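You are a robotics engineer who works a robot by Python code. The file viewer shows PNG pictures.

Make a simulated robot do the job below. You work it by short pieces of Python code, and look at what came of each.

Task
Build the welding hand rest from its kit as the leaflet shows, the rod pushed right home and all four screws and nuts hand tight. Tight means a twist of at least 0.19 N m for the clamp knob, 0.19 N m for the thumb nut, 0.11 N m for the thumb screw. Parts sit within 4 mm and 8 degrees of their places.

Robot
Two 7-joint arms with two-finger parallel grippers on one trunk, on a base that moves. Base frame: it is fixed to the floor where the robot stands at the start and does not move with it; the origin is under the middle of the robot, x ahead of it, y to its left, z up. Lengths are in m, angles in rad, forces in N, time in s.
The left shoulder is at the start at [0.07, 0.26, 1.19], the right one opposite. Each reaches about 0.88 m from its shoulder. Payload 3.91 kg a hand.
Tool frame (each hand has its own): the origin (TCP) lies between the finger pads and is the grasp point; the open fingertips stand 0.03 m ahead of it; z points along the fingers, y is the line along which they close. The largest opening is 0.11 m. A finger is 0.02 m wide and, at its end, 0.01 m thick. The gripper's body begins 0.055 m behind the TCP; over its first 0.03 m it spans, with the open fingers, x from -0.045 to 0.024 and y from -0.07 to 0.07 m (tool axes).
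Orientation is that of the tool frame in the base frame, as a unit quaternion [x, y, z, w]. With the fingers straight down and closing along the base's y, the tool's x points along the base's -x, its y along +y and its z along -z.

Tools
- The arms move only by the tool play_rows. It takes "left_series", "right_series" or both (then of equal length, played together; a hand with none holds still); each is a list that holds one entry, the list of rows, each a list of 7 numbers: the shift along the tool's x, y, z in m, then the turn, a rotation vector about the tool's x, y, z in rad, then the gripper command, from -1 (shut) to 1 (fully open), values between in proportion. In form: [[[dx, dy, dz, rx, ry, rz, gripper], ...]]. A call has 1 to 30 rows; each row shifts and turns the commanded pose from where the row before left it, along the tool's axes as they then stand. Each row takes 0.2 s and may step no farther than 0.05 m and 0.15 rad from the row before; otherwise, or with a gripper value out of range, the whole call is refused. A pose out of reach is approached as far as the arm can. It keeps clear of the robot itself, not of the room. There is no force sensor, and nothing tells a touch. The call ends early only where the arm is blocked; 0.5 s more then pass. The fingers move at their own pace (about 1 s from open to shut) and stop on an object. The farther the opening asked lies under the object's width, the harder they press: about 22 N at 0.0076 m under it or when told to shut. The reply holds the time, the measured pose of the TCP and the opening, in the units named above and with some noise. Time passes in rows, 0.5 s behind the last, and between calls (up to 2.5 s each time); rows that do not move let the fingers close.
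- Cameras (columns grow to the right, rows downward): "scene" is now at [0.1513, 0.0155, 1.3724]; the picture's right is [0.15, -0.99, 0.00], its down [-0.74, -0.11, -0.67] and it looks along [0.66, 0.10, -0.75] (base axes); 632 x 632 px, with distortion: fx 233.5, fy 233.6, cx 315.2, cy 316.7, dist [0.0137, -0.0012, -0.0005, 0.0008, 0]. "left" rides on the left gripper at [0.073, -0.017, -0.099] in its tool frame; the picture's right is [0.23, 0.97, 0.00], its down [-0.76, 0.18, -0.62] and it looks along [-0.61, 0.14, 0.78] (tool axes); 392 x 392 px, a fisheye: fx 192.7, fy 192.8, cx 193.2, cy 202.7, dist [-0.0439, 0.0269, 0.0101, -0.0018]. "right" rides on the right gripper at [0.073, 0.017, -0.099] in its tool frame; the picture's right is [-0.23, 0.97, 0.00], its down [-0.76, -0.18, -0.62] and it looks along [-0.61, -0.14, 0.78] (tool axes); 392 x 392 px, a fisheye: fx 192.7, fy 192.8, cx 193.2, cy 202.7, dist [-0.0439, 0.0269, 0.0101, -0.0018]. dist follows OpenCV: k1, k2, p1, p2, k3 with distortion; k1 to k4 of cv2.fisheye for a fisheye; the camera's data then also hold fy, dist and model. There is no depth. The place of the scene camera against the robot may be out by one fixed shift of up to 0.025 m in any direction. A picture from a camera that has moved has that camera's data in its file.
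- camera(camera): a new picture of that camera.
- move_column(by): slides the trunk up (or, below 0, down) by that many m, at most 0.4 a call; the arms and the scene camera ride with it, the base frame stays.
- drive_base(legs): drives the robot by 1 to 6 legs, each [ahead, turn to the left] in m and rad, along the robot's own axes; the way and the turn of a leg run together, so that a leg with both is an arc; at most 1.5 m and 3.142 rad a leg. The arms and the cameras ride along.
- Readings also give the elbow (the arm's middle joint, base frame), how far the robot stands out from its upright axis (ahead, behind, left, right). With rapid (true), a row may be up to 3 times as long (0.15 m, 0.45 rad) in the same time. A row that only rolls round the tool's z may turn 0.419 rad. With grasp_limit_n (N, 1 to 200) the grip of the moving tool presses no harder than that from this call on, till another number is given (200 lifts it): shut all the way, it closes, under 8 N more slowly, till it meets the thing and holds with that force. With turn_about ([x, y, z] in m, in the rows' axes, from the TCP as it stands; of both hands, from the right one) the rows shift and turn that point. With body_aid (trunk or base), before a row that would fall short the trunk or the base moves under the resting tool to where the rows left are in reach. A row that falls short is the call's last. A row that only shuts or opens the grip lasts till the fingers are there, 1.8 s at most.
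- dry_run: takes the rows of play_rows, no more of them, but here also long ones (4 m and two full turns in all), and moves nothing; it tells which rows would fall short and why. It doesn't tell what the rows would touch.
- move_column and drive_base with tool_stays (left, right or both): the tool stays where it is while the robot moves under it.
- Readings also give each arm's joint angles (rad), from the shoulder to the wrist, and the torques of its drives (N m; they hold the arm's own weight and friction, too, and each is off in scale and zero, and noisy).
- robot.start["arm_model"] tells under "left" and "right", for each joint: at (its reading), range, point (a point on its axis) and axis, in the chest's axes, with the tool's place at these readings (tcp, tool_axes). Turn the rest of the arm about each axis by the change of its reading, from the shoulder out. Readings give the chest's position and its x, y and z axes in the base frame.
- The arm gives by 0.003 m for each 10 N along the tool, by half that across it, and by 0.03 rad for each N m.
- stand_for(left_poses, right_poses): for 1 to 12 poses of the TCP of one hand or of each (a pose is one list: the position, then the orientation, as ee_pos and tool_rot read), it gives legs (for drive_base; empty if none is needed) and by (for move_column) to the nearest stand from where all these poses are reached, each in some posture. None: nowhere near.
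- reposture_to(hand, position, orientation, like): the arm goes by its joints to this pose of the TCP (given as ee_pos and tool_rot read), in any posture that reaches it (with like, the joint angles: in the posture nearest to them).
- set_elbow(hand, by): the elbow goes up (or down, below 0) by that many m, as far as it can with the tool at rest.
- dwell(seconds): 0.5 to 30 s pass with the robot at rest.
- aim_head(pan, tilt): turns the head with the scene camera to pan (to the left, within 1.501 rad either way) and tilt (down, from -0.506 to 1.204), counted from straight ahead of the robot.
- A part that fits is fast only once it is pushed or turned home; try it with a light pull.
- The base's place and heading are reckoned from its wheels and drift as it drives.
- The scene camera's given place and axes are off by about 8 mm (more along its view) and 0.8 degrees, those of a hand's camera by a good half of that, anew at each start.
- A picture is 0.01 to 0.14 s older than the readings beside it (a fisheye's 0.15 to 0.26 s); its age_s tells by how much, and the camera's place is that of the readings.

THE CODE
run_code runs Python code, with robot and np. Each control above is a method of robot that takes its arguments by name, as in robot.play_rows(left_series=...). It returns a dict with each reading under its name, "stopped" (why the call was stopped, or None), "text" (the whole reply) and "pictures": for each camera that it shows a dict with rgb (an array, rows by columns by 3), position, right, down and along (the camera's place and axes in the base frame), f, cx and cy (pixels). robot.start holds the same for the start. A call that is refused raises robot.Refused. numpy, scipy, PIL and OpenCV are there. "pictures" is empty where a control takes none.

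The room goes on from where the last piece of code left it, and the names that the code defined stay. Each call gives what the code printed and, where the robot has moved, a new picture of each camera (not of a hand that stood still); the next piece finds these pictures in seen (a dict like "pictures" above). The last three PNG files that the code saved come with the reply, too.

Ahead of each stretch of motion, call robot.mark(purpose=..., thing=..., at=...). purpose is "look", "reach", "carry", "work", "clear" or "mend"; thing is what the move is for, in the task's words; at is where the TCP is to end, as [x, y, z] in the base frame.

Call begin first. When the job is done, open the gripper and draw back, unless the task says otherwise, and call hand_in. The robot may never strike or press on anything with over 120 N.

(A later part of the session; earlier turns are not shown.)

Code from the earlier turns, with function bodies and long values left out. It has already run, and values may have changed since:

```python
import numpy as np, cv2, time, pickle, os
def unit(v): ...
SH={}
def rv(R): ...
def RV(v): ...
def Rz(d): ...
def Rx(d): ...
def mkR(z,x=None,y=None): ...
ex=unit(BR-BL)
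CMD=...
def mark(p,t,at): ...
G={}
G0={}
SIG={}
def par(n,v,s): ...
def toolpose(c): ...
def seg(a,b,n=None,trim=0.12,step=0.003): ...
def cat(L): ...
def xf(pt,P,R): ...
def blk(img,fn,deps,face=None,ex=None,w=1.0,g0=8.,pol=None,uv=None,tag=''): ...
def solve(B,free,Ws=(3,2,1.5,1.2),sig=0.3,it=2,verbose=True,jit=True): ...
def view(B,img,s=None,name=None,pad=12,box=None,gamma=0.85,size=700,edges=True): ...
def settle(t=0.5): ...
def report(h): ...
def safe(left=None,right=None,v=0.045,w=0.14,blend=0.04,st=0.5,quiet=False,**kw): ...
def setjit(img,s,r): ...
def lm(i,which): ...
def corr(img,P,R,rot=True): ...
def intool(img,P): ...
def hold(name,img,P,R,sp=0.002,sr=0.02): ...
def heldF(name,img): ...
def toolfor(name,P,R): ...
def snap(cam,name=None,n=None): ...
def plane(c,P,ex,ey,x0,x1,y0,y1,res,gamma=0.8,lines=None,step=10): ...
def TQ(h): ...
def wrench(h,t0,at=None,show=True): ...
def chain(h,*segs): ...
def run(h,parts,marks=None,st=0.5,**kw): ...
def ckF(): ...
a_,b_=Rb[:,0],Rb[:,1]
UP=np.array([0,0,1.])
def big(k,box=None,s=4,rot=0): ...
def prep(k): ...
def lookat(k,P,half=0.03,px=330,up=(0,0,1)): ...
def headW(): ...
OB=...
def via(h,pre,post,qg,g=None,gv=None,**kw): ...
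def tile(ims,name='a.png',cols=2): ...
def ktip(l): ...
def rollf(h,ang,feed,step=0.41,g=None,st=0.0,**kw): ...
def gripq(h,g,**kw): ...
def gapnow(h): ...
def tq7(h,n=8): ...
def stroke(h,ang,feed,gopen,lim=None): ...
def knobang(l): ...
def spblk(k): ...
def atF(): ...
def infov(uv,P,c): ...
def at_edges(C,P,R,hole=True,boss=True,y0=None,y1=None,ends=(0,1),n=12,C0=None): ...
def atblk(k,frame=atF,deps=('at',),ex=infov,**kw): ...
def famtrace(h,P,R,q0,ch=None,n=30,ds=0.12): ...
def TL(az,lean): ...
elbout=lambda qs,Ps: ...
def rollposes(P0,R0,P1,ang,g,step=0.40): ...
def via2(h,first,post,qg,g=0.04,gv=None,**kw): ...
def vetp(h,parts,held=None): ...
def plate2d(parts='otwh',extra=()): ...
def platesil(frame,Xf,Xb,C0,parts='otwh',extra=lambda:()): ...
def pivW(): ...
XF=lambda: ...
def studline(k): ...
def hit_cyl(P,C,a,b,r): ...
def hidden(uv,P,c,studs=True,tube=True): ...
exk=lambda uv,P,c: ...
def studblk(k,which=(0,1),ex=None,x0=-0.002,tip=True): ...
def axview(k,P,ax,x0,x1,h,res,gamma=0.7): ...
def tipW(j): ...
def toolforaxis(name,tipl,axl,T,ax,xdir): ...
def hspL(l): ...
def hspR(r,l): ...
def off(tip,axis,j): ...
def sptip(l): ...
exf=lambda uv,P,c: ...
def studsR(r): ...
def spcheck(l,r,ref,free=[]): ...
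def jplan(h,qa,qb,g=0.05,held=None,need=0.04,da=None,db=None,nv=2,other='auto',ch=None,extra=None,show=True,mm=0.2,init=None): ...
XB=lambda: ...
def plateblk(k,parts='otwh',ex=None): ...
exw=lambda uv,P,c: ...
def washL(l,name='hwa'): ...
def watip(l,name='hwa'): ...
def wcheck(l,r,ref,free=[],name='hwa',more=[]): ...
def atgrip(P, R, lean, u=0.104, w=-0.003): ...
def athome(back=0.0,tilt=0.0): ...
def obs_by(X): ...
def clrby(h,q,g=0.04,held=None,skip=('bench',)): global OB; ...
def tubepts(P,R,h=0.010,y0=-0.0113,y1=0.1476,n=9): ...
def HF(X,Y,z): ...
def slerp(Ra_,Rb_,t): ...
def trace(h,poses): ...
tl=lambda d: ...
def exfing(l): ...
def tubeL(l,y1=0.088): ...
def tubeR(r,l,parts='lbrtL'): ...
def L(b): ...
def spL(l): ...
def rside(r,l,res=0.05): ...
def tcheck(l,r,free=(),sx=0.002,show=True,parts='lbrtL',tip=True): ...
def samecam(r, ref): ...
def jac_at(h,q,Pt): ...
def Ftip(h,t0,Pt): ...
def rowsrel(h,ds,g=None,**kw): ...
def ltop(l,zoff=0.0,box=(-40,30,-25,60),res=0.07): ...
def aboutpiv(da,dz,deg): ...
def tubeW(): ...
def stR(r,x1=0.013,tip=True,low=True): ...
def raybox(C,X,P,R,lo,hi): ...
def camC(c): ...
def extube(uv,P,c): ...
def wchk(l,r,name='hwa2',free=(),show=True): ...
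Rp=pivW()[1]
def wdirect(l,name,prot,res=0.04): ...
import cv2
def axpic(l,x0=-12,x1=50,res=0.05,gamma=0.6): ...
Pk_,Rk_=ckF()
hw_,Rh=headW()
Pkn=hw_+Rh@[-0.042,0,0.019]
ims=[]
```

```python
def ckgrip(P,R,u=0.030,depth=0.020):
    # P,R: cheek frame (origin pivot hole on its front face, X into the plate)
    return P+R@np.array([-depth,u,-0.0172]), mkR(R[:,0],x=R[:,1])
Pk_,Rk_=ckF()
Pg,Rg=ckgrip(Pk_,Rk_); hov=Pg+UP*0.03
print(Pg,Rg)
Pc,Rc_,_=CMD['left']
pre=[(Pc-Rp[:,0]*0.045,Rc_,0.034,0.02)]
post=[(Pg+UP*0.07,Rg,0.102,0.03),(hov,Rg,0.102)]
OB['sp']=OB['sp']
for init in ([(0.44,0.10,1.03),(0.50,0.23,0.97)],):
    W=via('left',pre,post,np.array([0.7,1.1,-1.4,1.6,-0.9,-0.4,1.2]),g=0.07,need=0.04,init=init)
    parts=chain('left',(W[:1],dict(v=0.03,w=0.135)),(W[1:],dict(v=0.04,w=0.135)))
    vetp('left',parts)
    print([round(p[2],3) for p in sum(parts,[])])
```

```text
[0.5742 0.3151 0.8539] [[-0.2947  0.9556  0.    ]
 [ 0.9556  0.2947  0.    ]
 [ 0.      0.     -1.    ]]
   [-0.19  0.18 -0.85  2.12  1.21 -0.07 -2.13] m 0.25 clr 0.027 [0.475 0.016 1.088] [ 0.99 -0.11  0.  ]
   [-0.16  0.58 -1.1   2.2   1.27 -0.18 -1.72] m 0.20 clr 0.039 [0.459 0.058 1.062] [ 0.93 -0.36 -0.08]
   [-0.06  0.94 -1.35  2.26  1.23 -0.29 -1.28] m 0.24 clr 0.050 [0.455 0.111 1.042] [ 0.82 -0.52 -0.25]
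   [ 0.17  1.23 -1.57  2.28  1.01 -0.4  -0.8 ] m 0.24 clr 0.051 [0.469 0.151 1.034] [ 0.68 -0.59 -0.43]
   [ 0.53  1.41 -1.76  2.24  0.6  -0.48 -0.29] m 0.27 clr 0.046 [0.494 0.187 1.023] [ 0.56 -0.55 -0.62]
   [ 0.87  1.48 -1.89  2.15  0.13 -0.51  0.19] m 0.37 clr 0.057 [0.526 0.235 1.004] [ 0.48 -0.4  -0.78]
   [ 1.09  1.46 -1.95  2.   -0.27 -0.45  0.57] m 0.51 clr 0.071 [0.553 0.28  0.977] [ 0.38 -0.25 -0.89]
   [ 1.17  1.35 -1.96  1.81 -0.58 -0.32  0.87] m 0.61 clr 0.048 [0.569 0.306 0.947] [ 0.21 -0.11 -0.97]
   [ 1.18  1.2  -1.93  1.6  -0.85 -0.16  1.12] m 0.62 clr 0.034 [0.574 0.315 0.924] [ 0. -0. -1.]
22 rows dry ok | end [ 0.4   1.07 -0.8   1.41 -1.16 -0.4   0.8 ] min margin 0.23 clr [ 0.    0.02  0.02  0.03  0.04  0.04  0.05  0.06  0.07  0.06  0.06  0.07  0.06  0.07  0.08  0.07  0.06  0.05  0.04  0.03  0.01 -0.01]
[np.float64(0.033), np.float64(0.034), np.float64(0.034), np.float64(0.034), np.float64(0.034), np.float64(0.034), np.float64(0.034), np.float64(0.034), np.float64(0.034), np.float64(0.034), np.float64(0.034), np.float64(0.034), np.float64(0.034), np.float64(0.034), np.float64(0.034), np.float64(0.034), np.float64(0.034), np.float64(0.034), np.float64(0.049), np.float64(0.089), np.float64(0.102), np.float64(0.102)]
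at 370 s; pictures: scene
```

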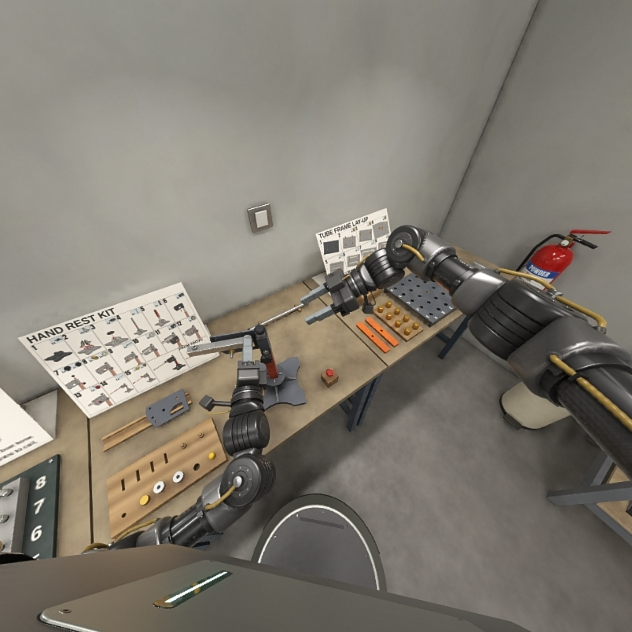

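```python
def gaps(W,i0,i1,g0,g1):
    out=[]
    for i,w in enumerate(W):
        g=g0+(g1-g0)*np.clip((i-i0)/(i1-i0),0,1)
        out.append((w[0],w[1],float(g))+tuple(w[3:]))
    return out
W=gaps(W,8,len(W)-3,0.034,0.102)
parts=chain('left',(W[:1],dict(v=0.03,w=0.135)),(W[1:],dict(v=0.04,w=0.135)))
vetp('left',parts)
run('left',parts,{0:('clear','second nylon washer',W[0][0]),1:('reach','front cheek',hov)})
snap('left','l118');snap('right','r118');snap('scene','s118')
prep('l118')
tile([plane(SH['l118'],Pk_,-Rk_[:,1],Rk_[:,2],-125,55,-85,50,0.2,gamma=0.8,step=10),lookat('s118',tipW(0)[0]+b_*0.03,0.08,500),lookat('r118',tipW(0)[0],0.04,500)],cols=3)
```

```text
22 rows dry ok | end [ 0.4   1.07 -0.8   1.41 -1.16 -0.4   0.8 ] min margin 0.23 clr [ 0.    0.02  0.02  0.03  0.04  0.04  0.05  0.06  0.07  0.06  0.06  0.06  0.06  0.06  0.08  0.07  0.05  0.04  0.04  0.03  0.01 -0.01]
left P [0.5753 0.3169 0.8831] err mm [ 1.1  1.8 -0.8] (read [ 2.5 -0.2  0.2] ) rot err deg [0.14 0.   0.04] gap 0.1016 
   q [ 0.41  1.06 -0.79  1.39 -1.16 -0.4   0.79] tq [12.4  12.03  9.45  2.73 -0.02  0.08 -0.03]
at 377 s; pictures: scene, left, a.png
```

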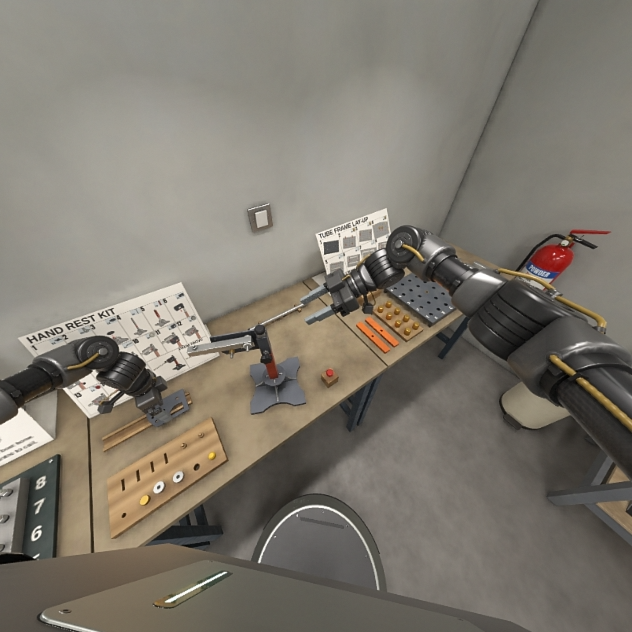

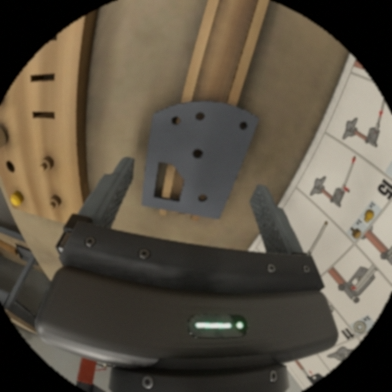

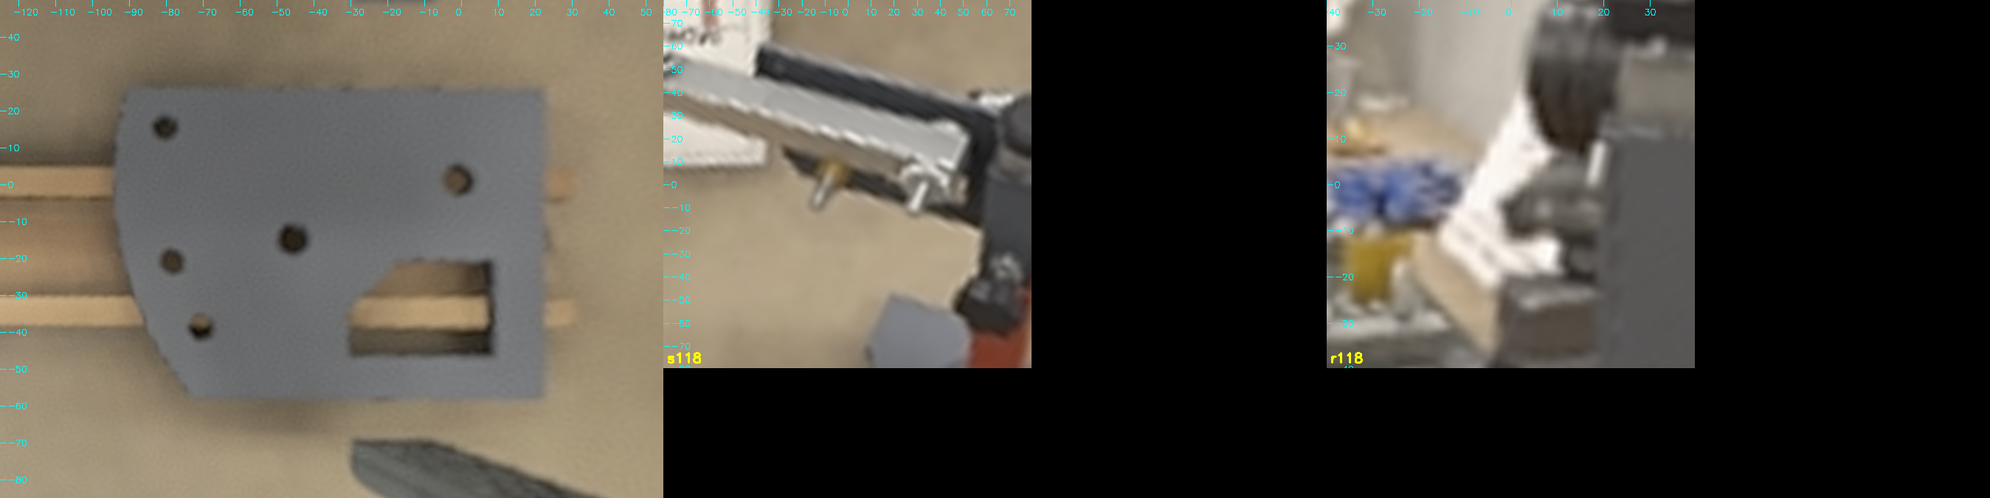

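```python
par('cO',np.array([-0.0239,0.0245,-0.0590,0.0928]),np.ones(4)*0.001)
par('cW',np.array([-0.0100,0.0300,-0.0220,-0.0473,0.0165,-0.0355]),np.ones(6)*0.001)
par('cH',np.array([0.0450,-0.0160,0.0042]),np.array([0.001,0.001,0.0005]))
par('cP',np.array([0.0797,0.0143,0.0776,-0.0219,0.0702,-0.0398,0.0032]),np.ones(7)*0.001)
def ck3d(parts='tbrawHh'):
    A=lambda u,w: np.array([0,u,w]); o=G['cO']; W_=G['cW']; H=G['cH']; Pn=G['cP']; E=[]
    if 't' in parts: E.append(seg(A(o[0],o[1]),A(0.089,o[1]),n=14,trim=0.04))
    if 'b' in parts: E.append(seg(A(o[0],o[2]),A(0.071,o[2]),n=12,trim=0.04))
    if 'r' in parts: E.append(seg(A(o[0],o[1]),A(o[0],o[2]),n=10,trim=0.06))
    if 'a' in parts:
        th=np.radians(np.linspace(-37,13,12)); E.append((np.c_[0*th,o[3]*np.cos(th),o[3]*np.sin(th)],np.c_[0*th,-np.sin(th),np.cos(th)]))
    if 'w' in parts:
        V=[A(W_[0],W_[2]),A(W_[4],W_[2]),A(W_[1],W_[5]),A(W_[1],W_[3]),A(W_[0],W_[3])]
        for i in range(5): E.append(seg(V[i],V[(i+1)%5],n=4,trim=0.2))
    def hole(u,w,r,n):
        th=np.linspace(0,2*np.pi,n,endpoint=False)+0.1
        return (np.c_[0*th,u+r*np.cos(th),w+r*np.sin(th)],np.c_[0*th,-np.sin(th),np.cos(th)])
    if 'H' in parts: E+=[hole(0,0,H[2],12),hole(H[0],H[1],H[2],12)]
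    if 'h' in parts: E+=[hole(Pn[2*i],Pn[2*i+1],Pn[6],8) for i in range(3)]
    return cat(E)
def ckblk(k,frame,deps,parts='tbrawHh',ex=infov):
    return blk(k,lambda c: xf(ck3d(parts),*frame()),tuple(deps)+('cO','cW','cH','cP'),ex=ex,tag='ck',g0=5.0)
B=[ckblk('l118',ckF,('ck',))]
setjit('l118',0.003,0.002)
ck0=G['ck'].copy()
solve(B,[])
B=[ckblk('l118',ckF,('ck',)),ckblk('l106',ckF,('ck',),'tawHh'),ckblk('l107',ckF,('ck',),'awHh'),ckblk('l108',ckF,('ck',),'awHh')]
B+=L(lm('l106',['nutB','washA']))+L(lm('l107',['washA']))
solve(B,['ck','cO','cW','cH','cP'])
tile([view(B,'l118',size=1000),view(B,'l106',box=(20,0,180,130),size=900)])
```

```text
l118 ck 116/116 0.46
ck         [599.06 291.26 834.25 297.86] +- [0.45 0.36 0.81 2.2 ]
cO         [-23.76  25.07 -59.52  92.88] +- [0.24 0.21 0.3  0.42]
cW         [ -9.99  29.78 -21.99 -47.62  15.82 -35.81] +- [0.18 0.19 0.16 0.24 0.3  0.32]
cH         [ 44.77 -16.17   3.91] +- [0.23 0.16 0.04]
cP         [ 79.3   14.12  77.56 -22.    69.59 -39.86   2.99] +- [0.38 0.22 0.36 0.21 0.34 0.25 0.04]
  l118 ck 116/116 0.33
  l106 ck 82/94 0.30 | nutB 10/16 0.26 | washA 16/16 0.14
  l107 ck 58/80 0.22 | washA 16/16 0.30
  l108 ck 58/80 0.20
at 377 s; pictures: a.png
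```

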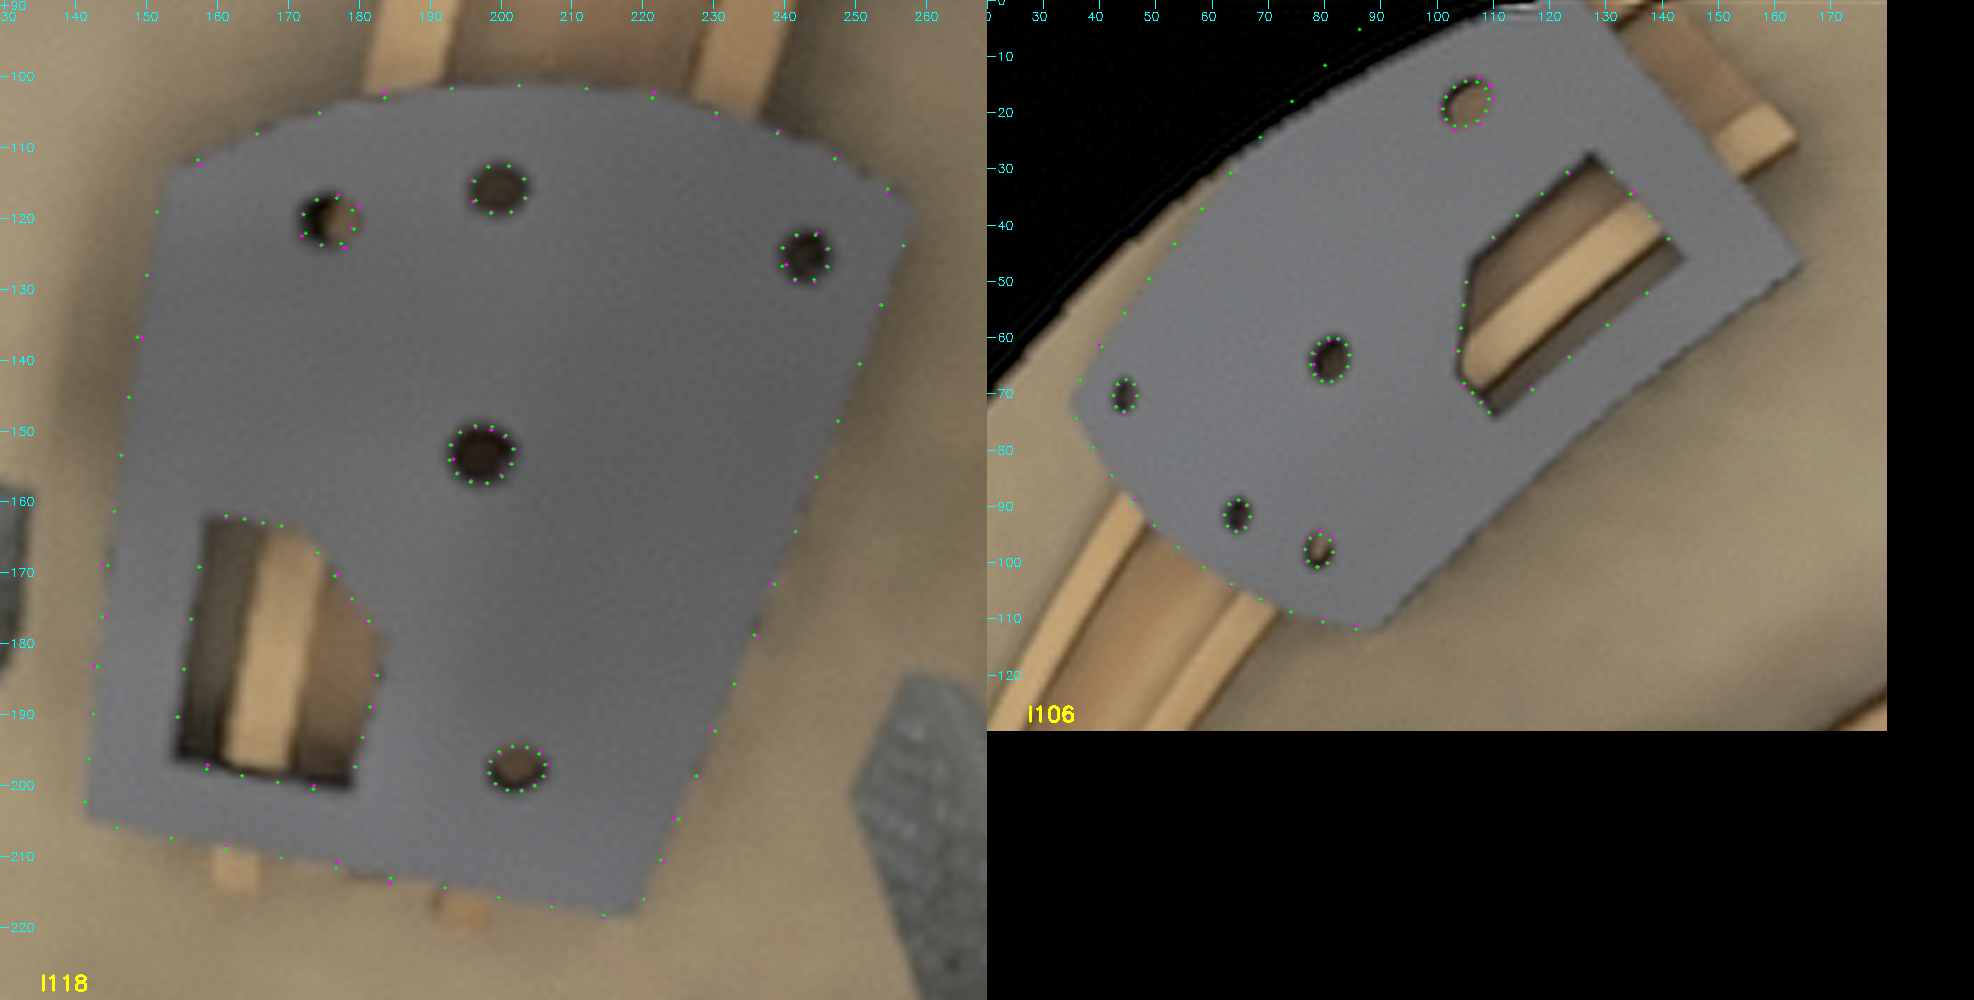

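```python
Pk_,Rk_=ckF()
Pg,Rg=ckgrip(Pk_,Rk_,u=0.031,depth=0.0205)
Pk,Rk=corr('l118',Pg,Rg)
print(Pk-Pg)
mark('reach','front cheek',Pk)
safe(left=[(Pk,Rk,0.096)],v=0.022)
snap('left','l119')
setjit('l119',0.003,0.002)
B=[ckblk('l119',ckF,('ck',))]
solve(B,[])
Pt,Rt=toolpose(SH['l119']) if not prep('l119') else toolpose(SH['l119'])
print(intool('l119',Pk_+Rk_@[0,0.031,-0.0172])*1000, np.degrees(rv(Rt.T@Rg)))
tile([view(B,'l119',box=(100,60,300,260),size=900)])
```

```text
[-0.0027 -0.0003  0.    ]
left P [0.5737 0.3162 0.8537] err mm [ 2.9  0.7 -1.1] (read [ 2.5 -0.2 -2.2] ) rot err deg [ 0.28 -0.15  0.04] gap 0.0961 
   q [ 0.39  1.02 -0.82  1.31 -1.09 -0.4   0.71] tq [12.66 11.93  8.91  2.74 -0.04  0.07  0.  ]
  l119 ck 106/116 0.45
[ 0.0946 -0.057  19.3338] [ 0.1203  0.0284 -0.0316]
at 378 s; pictures: scene, left, a.png
```

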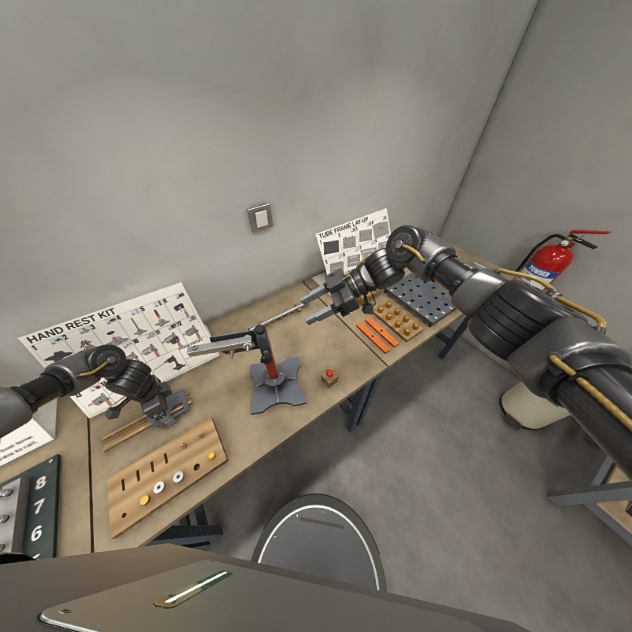

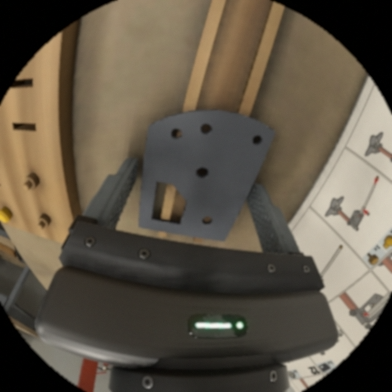

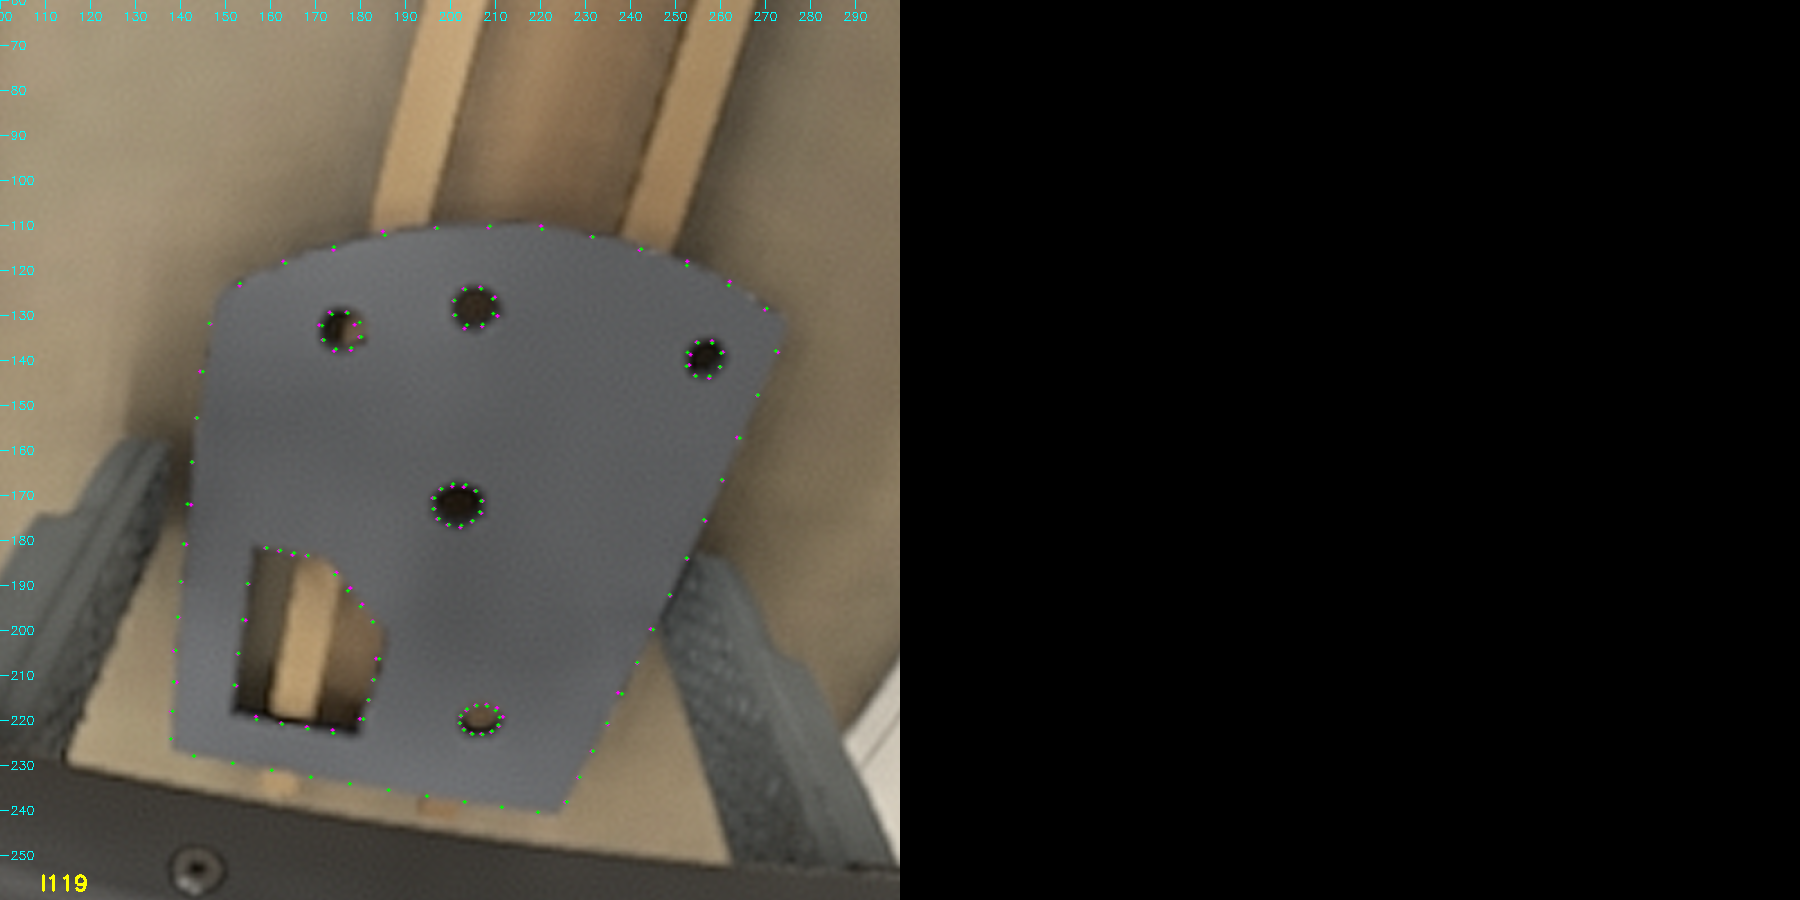

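```python
t0=TQ('left')
gripq('left',0.0)
settle(); report('left'); wrench('left',t0)
snap('left','l120')
setjit('l120',0.003,0.002); ckblk('l120',ckF,('ck',)); G['j_l120']=G['j_l119'].copy(); prep('l120')
hold('hck','l120',*ckF())
B=[ckblk('l120',lambda:heldF('hck','l120'),('hck',))]
solve(B,['hck'],jit=False)
def ckpose(a,b=0,z=0,roll=0,yaw=0):
    # a: depth of the back face at the pivot hole past the stud tip (m)
    t,axx=tipW(0); Rp=pivW()[1]; R=Rp@Rz(yaw)@Rx(roll)
    return t+Rp@np.array([a,b,z])-R[:,0]*0.004,R
def ckpts(P,R):
    p=ck3d('tbra')[0]; p=np.vstack([p,p+[0.004,0,0]]); return P+p@R.T
CP=np.array([intool('l120',p) for p in ckpts(*heldF('hck','l120'))])
Phov,Rhov=toolfor('hck',*ckpose(-0.014,0.005,0,5,8))
Pc,Rc_,_=CMD['left']
pre=[(Pc+UP*0.04,Rc_,0.0,0.02)]
post=[(Phov-Rp[:,0]*0.035+Rp[:,1]*0.015,Rhov,0.0,0.02),(Phov,Rhov,0.0)]
W=via('left',pre,post,np.array([-0.17,0.18,-0.8,2.09,1.17,-0.11,-1.8]),g=0.085,held=CP,need=0.04,init=[(0.49,0.24,0.98),(0.43,0.14,1.03)])
parts=chain('left',(W[:1],dict(v=0.02,w=0.135)),(W[1:-1],dict(v=0.04,w=0.12)),(W[-1:],dict(v=0.018,w=0.135)))
vetp('left',parts,held=CP)
tile([view(B,'l120',box=(100,60,300,260),size=800)])
```

```text
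left P [0.5727 0.3158 0.854 ] err mm [ 1.9  0.2 -0.7] (read [ 3.3  0.7 -1.2] ) rot err deg [-0.27  0.09 -0.08] gap 0.0844 
   q [ 0.39  1.02 -0.81  1.31 -1.09 -0.39  0.71] tq [13.75 12.29  9.58  2.87 -0.02  0.06 -0.03]
   push N [0.2 0.  2.6] Nm [ 0.    0.01 -0.03] dtq [ 1.09  0.36  0.67  0.13  0.02 -0.01 -0.03]
hck        [-30.81  17.21  19.5    1.64   7.92  -0.53] +- [0.08 0.07 0.13 3.97 2.8  1.24]
  l120 ck 100/116 0.40
   [ 0.39  1.09 -0.78  1.46 -1.18 -0.4   0.83] m 0.29 clr 0.005 [0.571 0.316 0.895] [ 0. -0. -1.]
   [ 0.32  1.22 -0.75  1.69 -1.06 -0.39  0.77] m 0.41 clr 0.041 [0.57  0.308 0.937] [ 0.11 -0.07 -0.99]
   [ 0.22  1.33 -0.73  1.9  -0.86 -0.39  0.65] m 0.61 clr 0.067 [0.556 0.282 0.969] [ 0.21 -0.18 -0.96]
   [ 0.06  1.39 -0.73  2.06 -0.5  -0.44  0.41] m 0.45 clr 0.048 [0.532 0.238 0.986] [ 0.31 -0.34 -0.89]
   [-0.15  1.37 -0.75  2.17 -0.01 -0.5   0.02] m 0.35 clr 0.050 [0.509 0.199 0.998] [ 0.46 -0.48 -0.75]
   [-0.34  1.24 -0.76  2.22  0.48 -0.52 -0.44] m 0.29 clr 0.049 [0.492 0.182 1.008] [ 0.63 -0.51 -0.59]
   [-0.43  0.95 -0.74  2.22  0.81 -0.42 -0.93] m 0.29 clr 0.046 [0.477 0.162 1.015] [ 0.8  -0.45 -0.4 ]
   [-0.43  0.55 -0.69  2.19  0.98 -0.22 -1.42] m 0.32 clr 0.045 [0.467 0.118 1.035] [ 0.94 -0.29 -0.17]
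   [-0.39  0.08 -0.63  2.14  1.06  0.04 -1.91] m 0.37 clr 0.037 [0.457 0.067 1.072] [ 1.    0.02 -0.01]
27 rows dry ok | end [-0.21  0.15 -0.76  2.06  1.25 -0.05 -1.88] min margin 0.20 clr [-0.02  0.    0.02  0.03  0.05  0.07  0.07  0.07  0.05  0.04  0.04  0.06  0.06  0.06  0.06  0.06  0.05  0.05  0.04  0.04  0.04  0.04  0.04  0.03  0.02  0.01
  0.01]
at 381 s; pictures: scene, left, a.png
```

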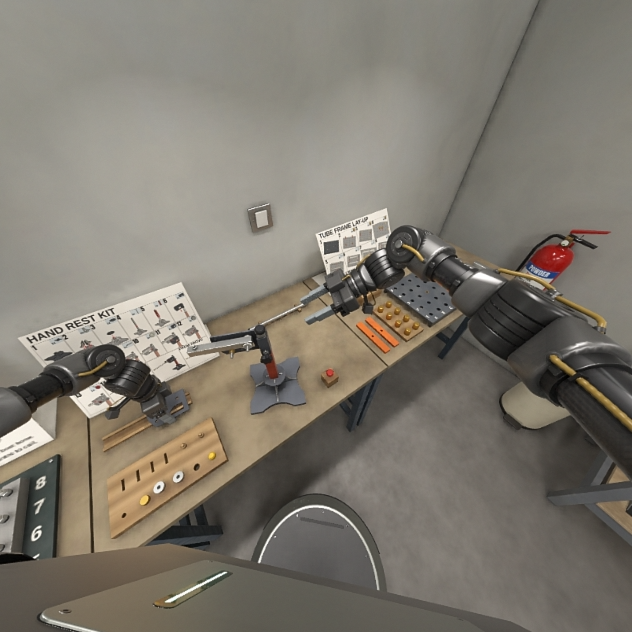

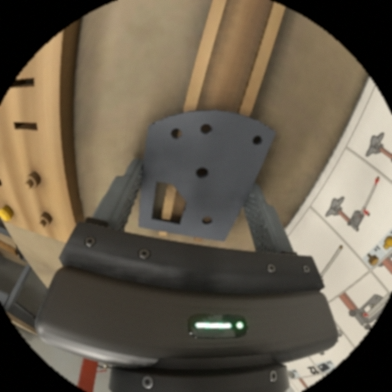

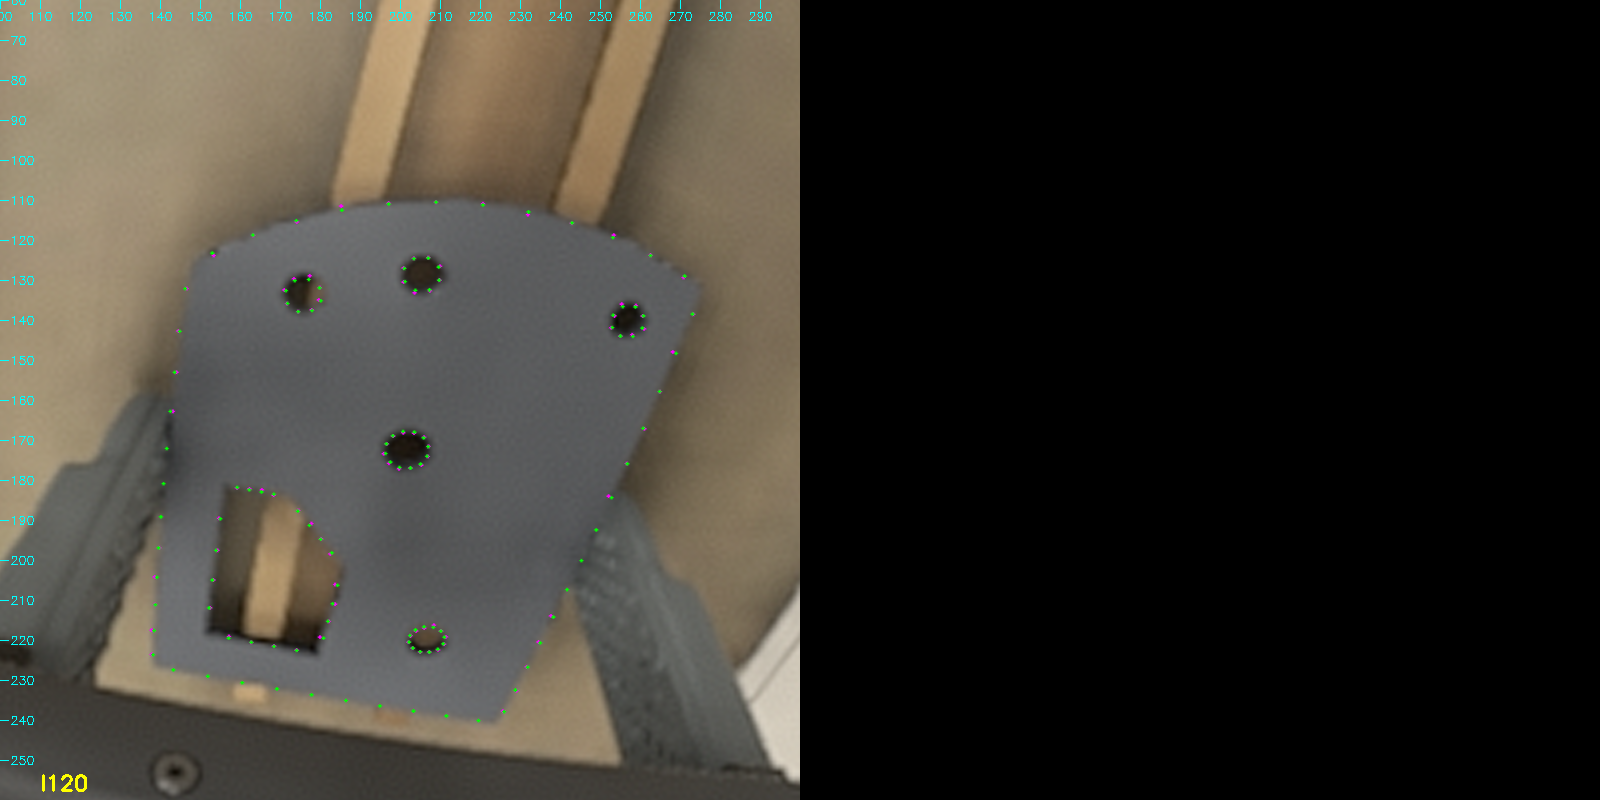

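```python
run('left',parts,{0:('carry','front cheek',Phov)})
snap('left','l121');snap('right','r121');snap('scene','s121')
tile([big('l121',(40,0,320,260),4),lookat('r121',tipW(0)[0]-UP*0.015,0.06,800)])
```

```text
left P [0.4914 0.0467 1.0721] err mm [ 1.4 -1.9 -0.5] (read [ 1.8 -1.2 -0.1] ) rot err deg [ 0.09  0.04 -0.16] gap 0.0844 
   q [-0.22  0.13 -0.72  2.06  1.2  -0.05 -1.89] tq [ 4.53  0.08  1.34  9.05 -0.51  1.2  -0.05]
at 387 s; pictures: scene, left, a.png
```

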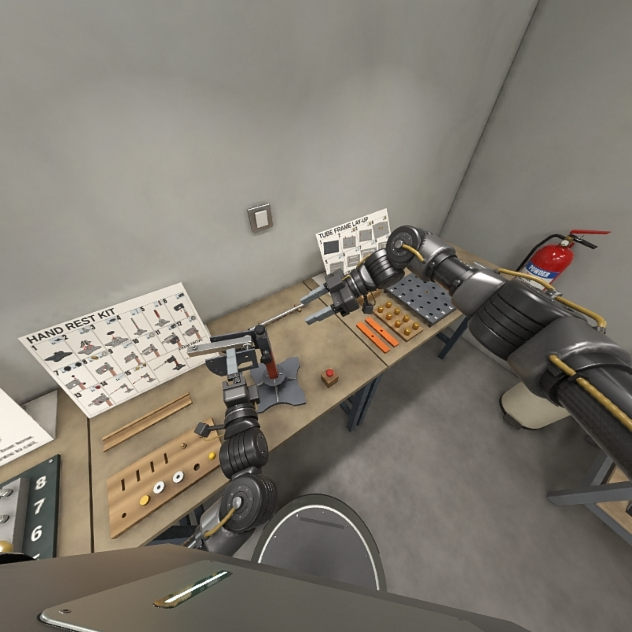

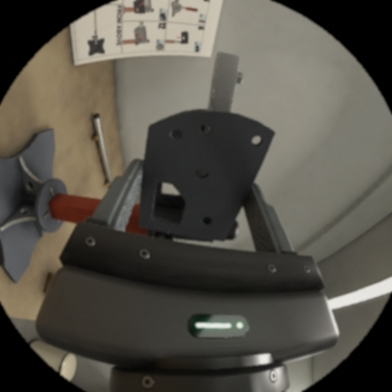

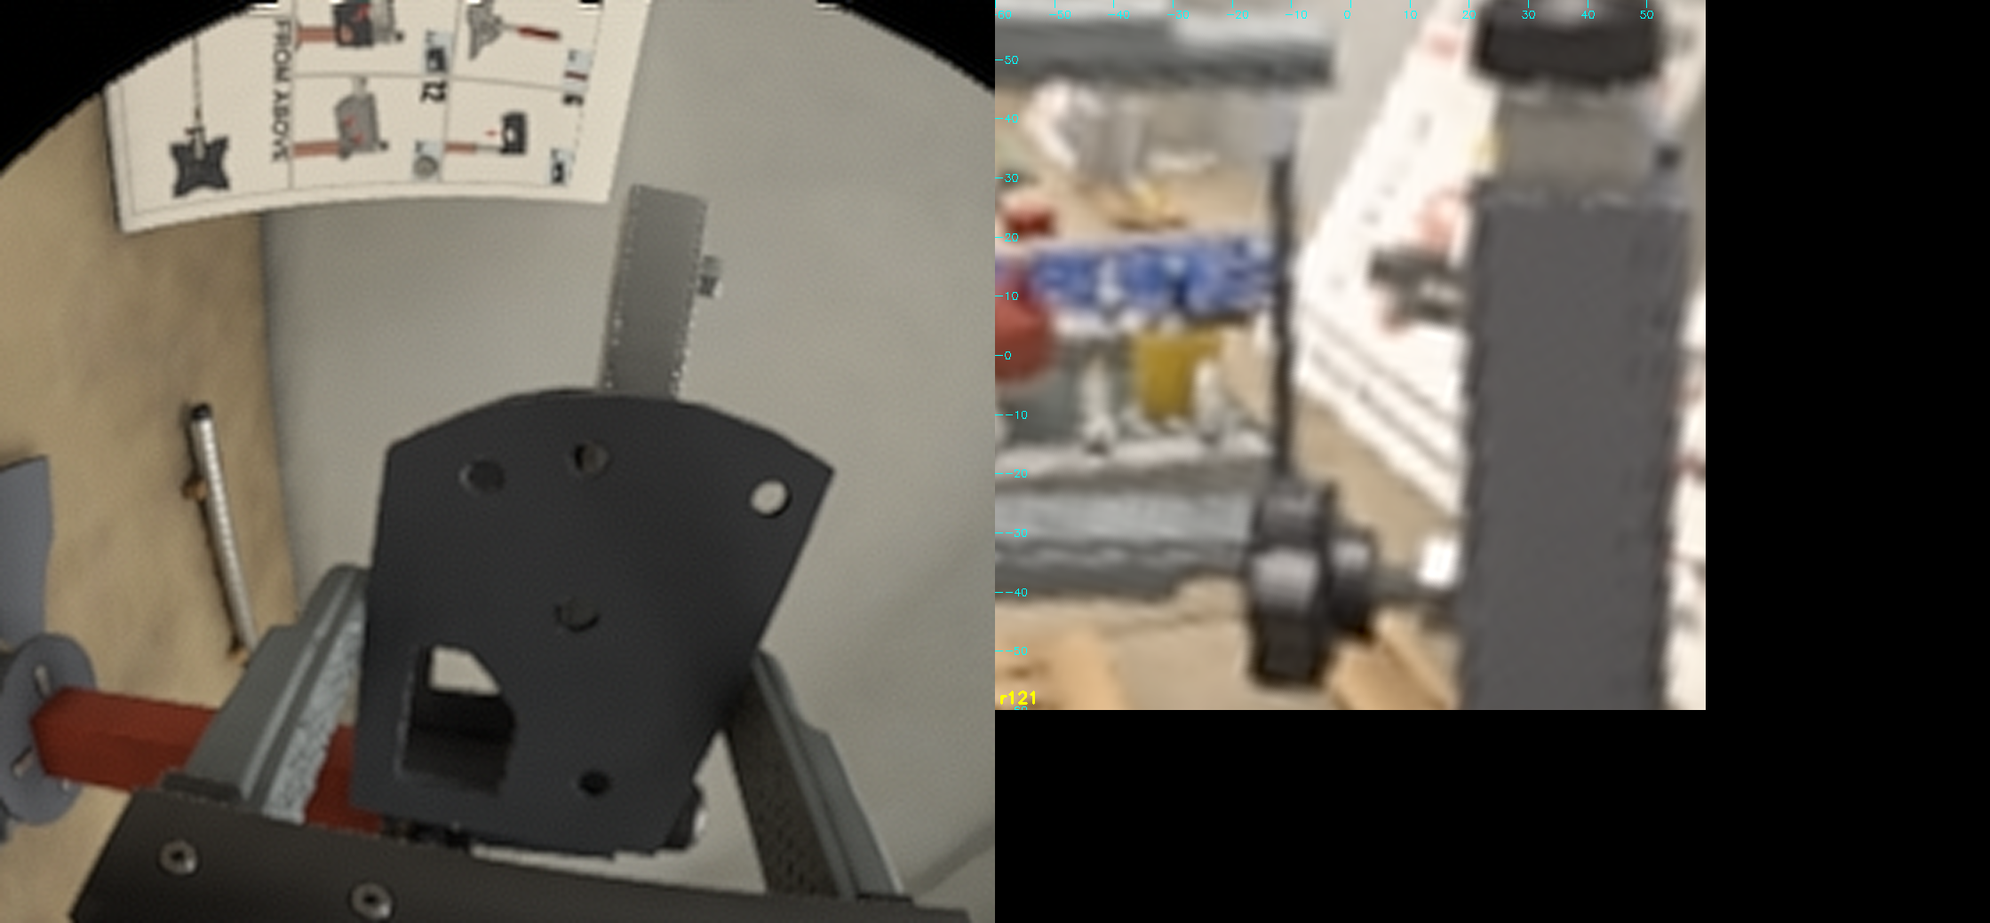

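```python
par('tb',np.array([0.0003,0.0003,0.0006,0.0,0.0]),np.array([0.0005,0.0004,0.0004,0.03,0.006]))
def tubeW():
    P,R=pivW(); t=G['tb']; return P+R@t[:3],R@RV(np.array([0,0,t[4]]))@RV(np.array([t[3],0,0]))
def tubeF(k,y0=0.02,end=True,ex=infov,boss=False):
    # silhouette of the mounted tube as seen from the front
    prep(k); P,R=tubeW(); C=(camC(SH[k])-P)@R; h=G['atS'][0]; y1=G['atS'][2]; A=lambda *v: np.array(v,float)
    xt=h if C[2]>h else -h; xb=h if C[2]<-h else -h; xe=h if C[1]>y1 else -h
    def fn(c):
        y1=G['atS'][2]
        E=[seg(A(xt,y0,h),A(xt,y1,h),n=14,trim=0.02),seg(A(xb,y0,-h),A(xb,y1,-h),n=14,trim=0.02)]
        if end: E.append(seg(A(xe,y1,-h),A(xe,y1,h),n=7,trim=0.15))
        return xf(cat(E),*tubeW())
    return blk(k,fn,('hw','tb'),ex=ex,tag='tube')
B=[]
for l in ('l109','l110','l114','l117'):
    setjit(l,0.003,0.002)
    B+=L(plateblk(l,ex=lambda uv,P,c: (uv[:,1]>160)|extube(uv,P,c)|infov(uv,P,c)))+[tubeF(l,end=False,ex=lambda uv,P,c: (uv[:,1]>160)|infov(uv,P,c)|(uv[:,1]<3))]
solve(B,['tb'])
print(np.degrees(G['tb'][3:]))
from matplotlib.path import Path as MPath
def ckpoly(m=0.0):
    o=G['cO']; th=np.radians(np.linspace(15.5,-39.9,15)); R_=o[3]+m
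    return MPath([(o[0]-m,o[1]+m)]+[(R_*np.cos(t),min(max(R_*np.sin(t),o[2]-m),o[1]+m)) for t in th]+[(o[0]-m,o[2]-m)])
def exck(l,m=0.0015):
    def ex(uv,P,c):
        Pk,Rk=heldF('hck',l); C=(camC(c)-Pk)@Rk; X=(P-Pk)@Rk; W_=G['cW']; hid=np.zeros(len(P),bool)
        win=MPath([(W_[0]+m,W_[2]-m),(W_[4]-m*.5,W_[2]-m),(W_[1]-m,W_[5]-m*.5),(W_[1]-m,W_[3]+m),(W_[0]+m,W_[3]+m)])
        for x in (0,0.0035):
            t=(x-C[0])/(X[:,0]-C[0]); Y=(C+(X-C)*t[:,None])[:,1:]
            hid|=(t>0)&(t<1)&ckpoly(m).contains_points(Y)&~win.contains_points(Y)
        return hid|infov(uv,P,c)
    return ex
l='l121'; setjit(l,0.003,0.002)
B=[ckblk(l,lambda:heldF('hck',l),('hck',),'tbahH',ex=None)]
solve(B,['hck'],jit=False)
ex=exck(l)
B=[tubeF(l,ex=ex)]+L(plateblk(l,ex=lambda uv,P,c: ex(uv,P,c)|extube(uv,P,c)))
solve(B,[])
def ckoff(l):
    P,R=heldF('hck',l); Rp=pivW()[1]; H=G['cH']
    o0=(P+R[:,0]*0.0035-tipW(0)[0])@Rp*1000; o1=(P+R@[0.0035,H[0],H[1]]-tipW(1)[0])@Rp*1000
    print('pivot hole',np.round(o0,2),'second hole',np.round(o1,2),'rot',np.round(np.degrees(rv(Rp.T@R)),2)); return o0,o1
ckoff(l); print(G['j_'+l])
tile([view(B+[ckblk(l,lambda:heldF('hck',l),('hck',),'tbahH',ex=None)],l,box=(130,40,290,250),size=1100)])
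```

```text
tb         [ -0.87   0.3    0.84 -12.13   8.75] +- [0.41 0.4  0.1  1.17 4.6 ]
  l109 pl 59/76 0.31 | tube 26/28 0.75
  l110 pl 55/76 0.28 | tube 25/28 0.63
  l114 pl 52/76 0.34 | tube 25/28 0.54
  l117 pl 50/76 0.33 | tube 24/28 0.92
[-0.6951  0.5011]
Traceback (most recent call last):
  File "code271", line 20, in <module>
    from matplotlib.path import Path as MPath
ModuleNotFoundError: No module named 'matplotlib'
at 387 s; pictures: none, as the robot has not moved
```

```python
class MPath:
    def __init__(s,V): s.V=(np.array(V)*1000).astype(np.float32).reshape(-1,1,2)
    def contains_points(s,Y): return np.array([np.all(np.isfinite(y)) and cv2.pointPolygonTest(s.V,(float(y[0]*1000),float(y[1]*1000)),False)>=0 for y in Y],bool)
G['tb']=np.array([0.0003,0.0003,0.0007,-0.012,0.0]); G0['tb']=G['tb'].copy(); SIG['tb']=np.array([0.0001,0.0002,0.0003,0.02,0.002])
solve(B,['tb'])
def ckpoly(m=0.0):
    o=G['cO']; th=np.radians(np.linspace(15.5,-39.9,15)); R_=o[3]+m
    return MPath([(o[0]-m,o[1]+m)]+[(R_*np.cos(t),min(max(R_*np.sin(t),o[2]-m),o[1]+m)) for t in th]+[(o[0]-m,o[2]-m)])
def exck(l,m=0.0015):
    def ex(uv,P,c):
        Pk,Rk=heldF('hck',l); C=(camC(c)-Pk)@Rk; X=(P-Pk)@Rk; W_=G['cW']; hid=np.zeros(len(P),bool)
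        win=MPath([(W_[0]+m,W_[2]-m),(W_[4]-m*.5,W_[2]-m),(W_[1]-m,W_[5]-m*.5),(W_[1]-m,W_[3]+m),(W_[0]+m,W_[3]+m)])
        for x in (0,0.0035):
            t=(x-C[0])/(X[:,0]-C[0]); Y=(C+(X-C)*t[:,None])[:,1:]
            hid|=(t>0)&(t<1)&ckpoly(m).contains_points(Y)&~win.contains_points(Y)
        return hid|infov(uv,P,c)
    return ex
l='l121'; setjit(l,0.003,0.002)
hck0=G['hck'].copy()
Bc=[ckblk(l,lambda:heldF('hck',l),('hck',),'tbah',ex=None)]
solve(Bc,['hck'],jit=False); print(G['hck']-hck0)
ex=exck(l)
B=[tubeF(l,ex=ex)]+L(plateblk(l,ex=lambda uv,P,c: ex(uv,P,c)|extube(uv,P,c)))
solve(B,[])
def ckoff(l):
    P,R=heldF('hck',l); Rp=pivW()[1]; H=G['cH']
    o0=(P+R[:,0]*0.0035-tipW(0)[0])@Rp*1000; o1=(P+R@[0.0035,H[0],H[1]]-tipW(1)[0])@Rp*1000
    print('pivot hole',np.round(o0,2),'second hole',np.round(o1,2),'rot',np.round(np.degrees(rv(Rp.T@R)),2)); return o0,o1
ckoff(l); print(G['j_'+l])
tile([view(B+Bc,l,box=(130,40,290,250),size=1100)])
```

```text
tb         [  0.28   0.31   1.38 -20.26  -0.41] +- [0.1  0.2  0.1  1.16 1.91]
  l109 pl 59/76 0.30 | tube 27/28 0.78
  l110 pl 55/76 0.29 | tube 23/28 0.60
  l114 pl 52/76 0.32 | tube 23/28 0.75
  l117 pl 49/76 0.27 | tube 24/28 0.86
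hck        [-31.42  17.25  20.79   7.49  -9.62   5.85] +- [0.09 0.09 0.28 5.8  4.99 1.5 ]
  l121 ck 62/62 0.45
[-0.0006  0.      0.0013  0.0058 -0.0175  0.0064]
  l121 tube 19/35 0.52 | pl 5/76 0.25
pivot hole [-8.9   2.86 -0.81] second hole [-14.88   3.77   3.88] rot [5.46 0.84 6.95]
[ 0.0004 -0.0021 -0.0005 -0.0004  0.0005  0.0003]
at 387 s; pictures: a.png
```

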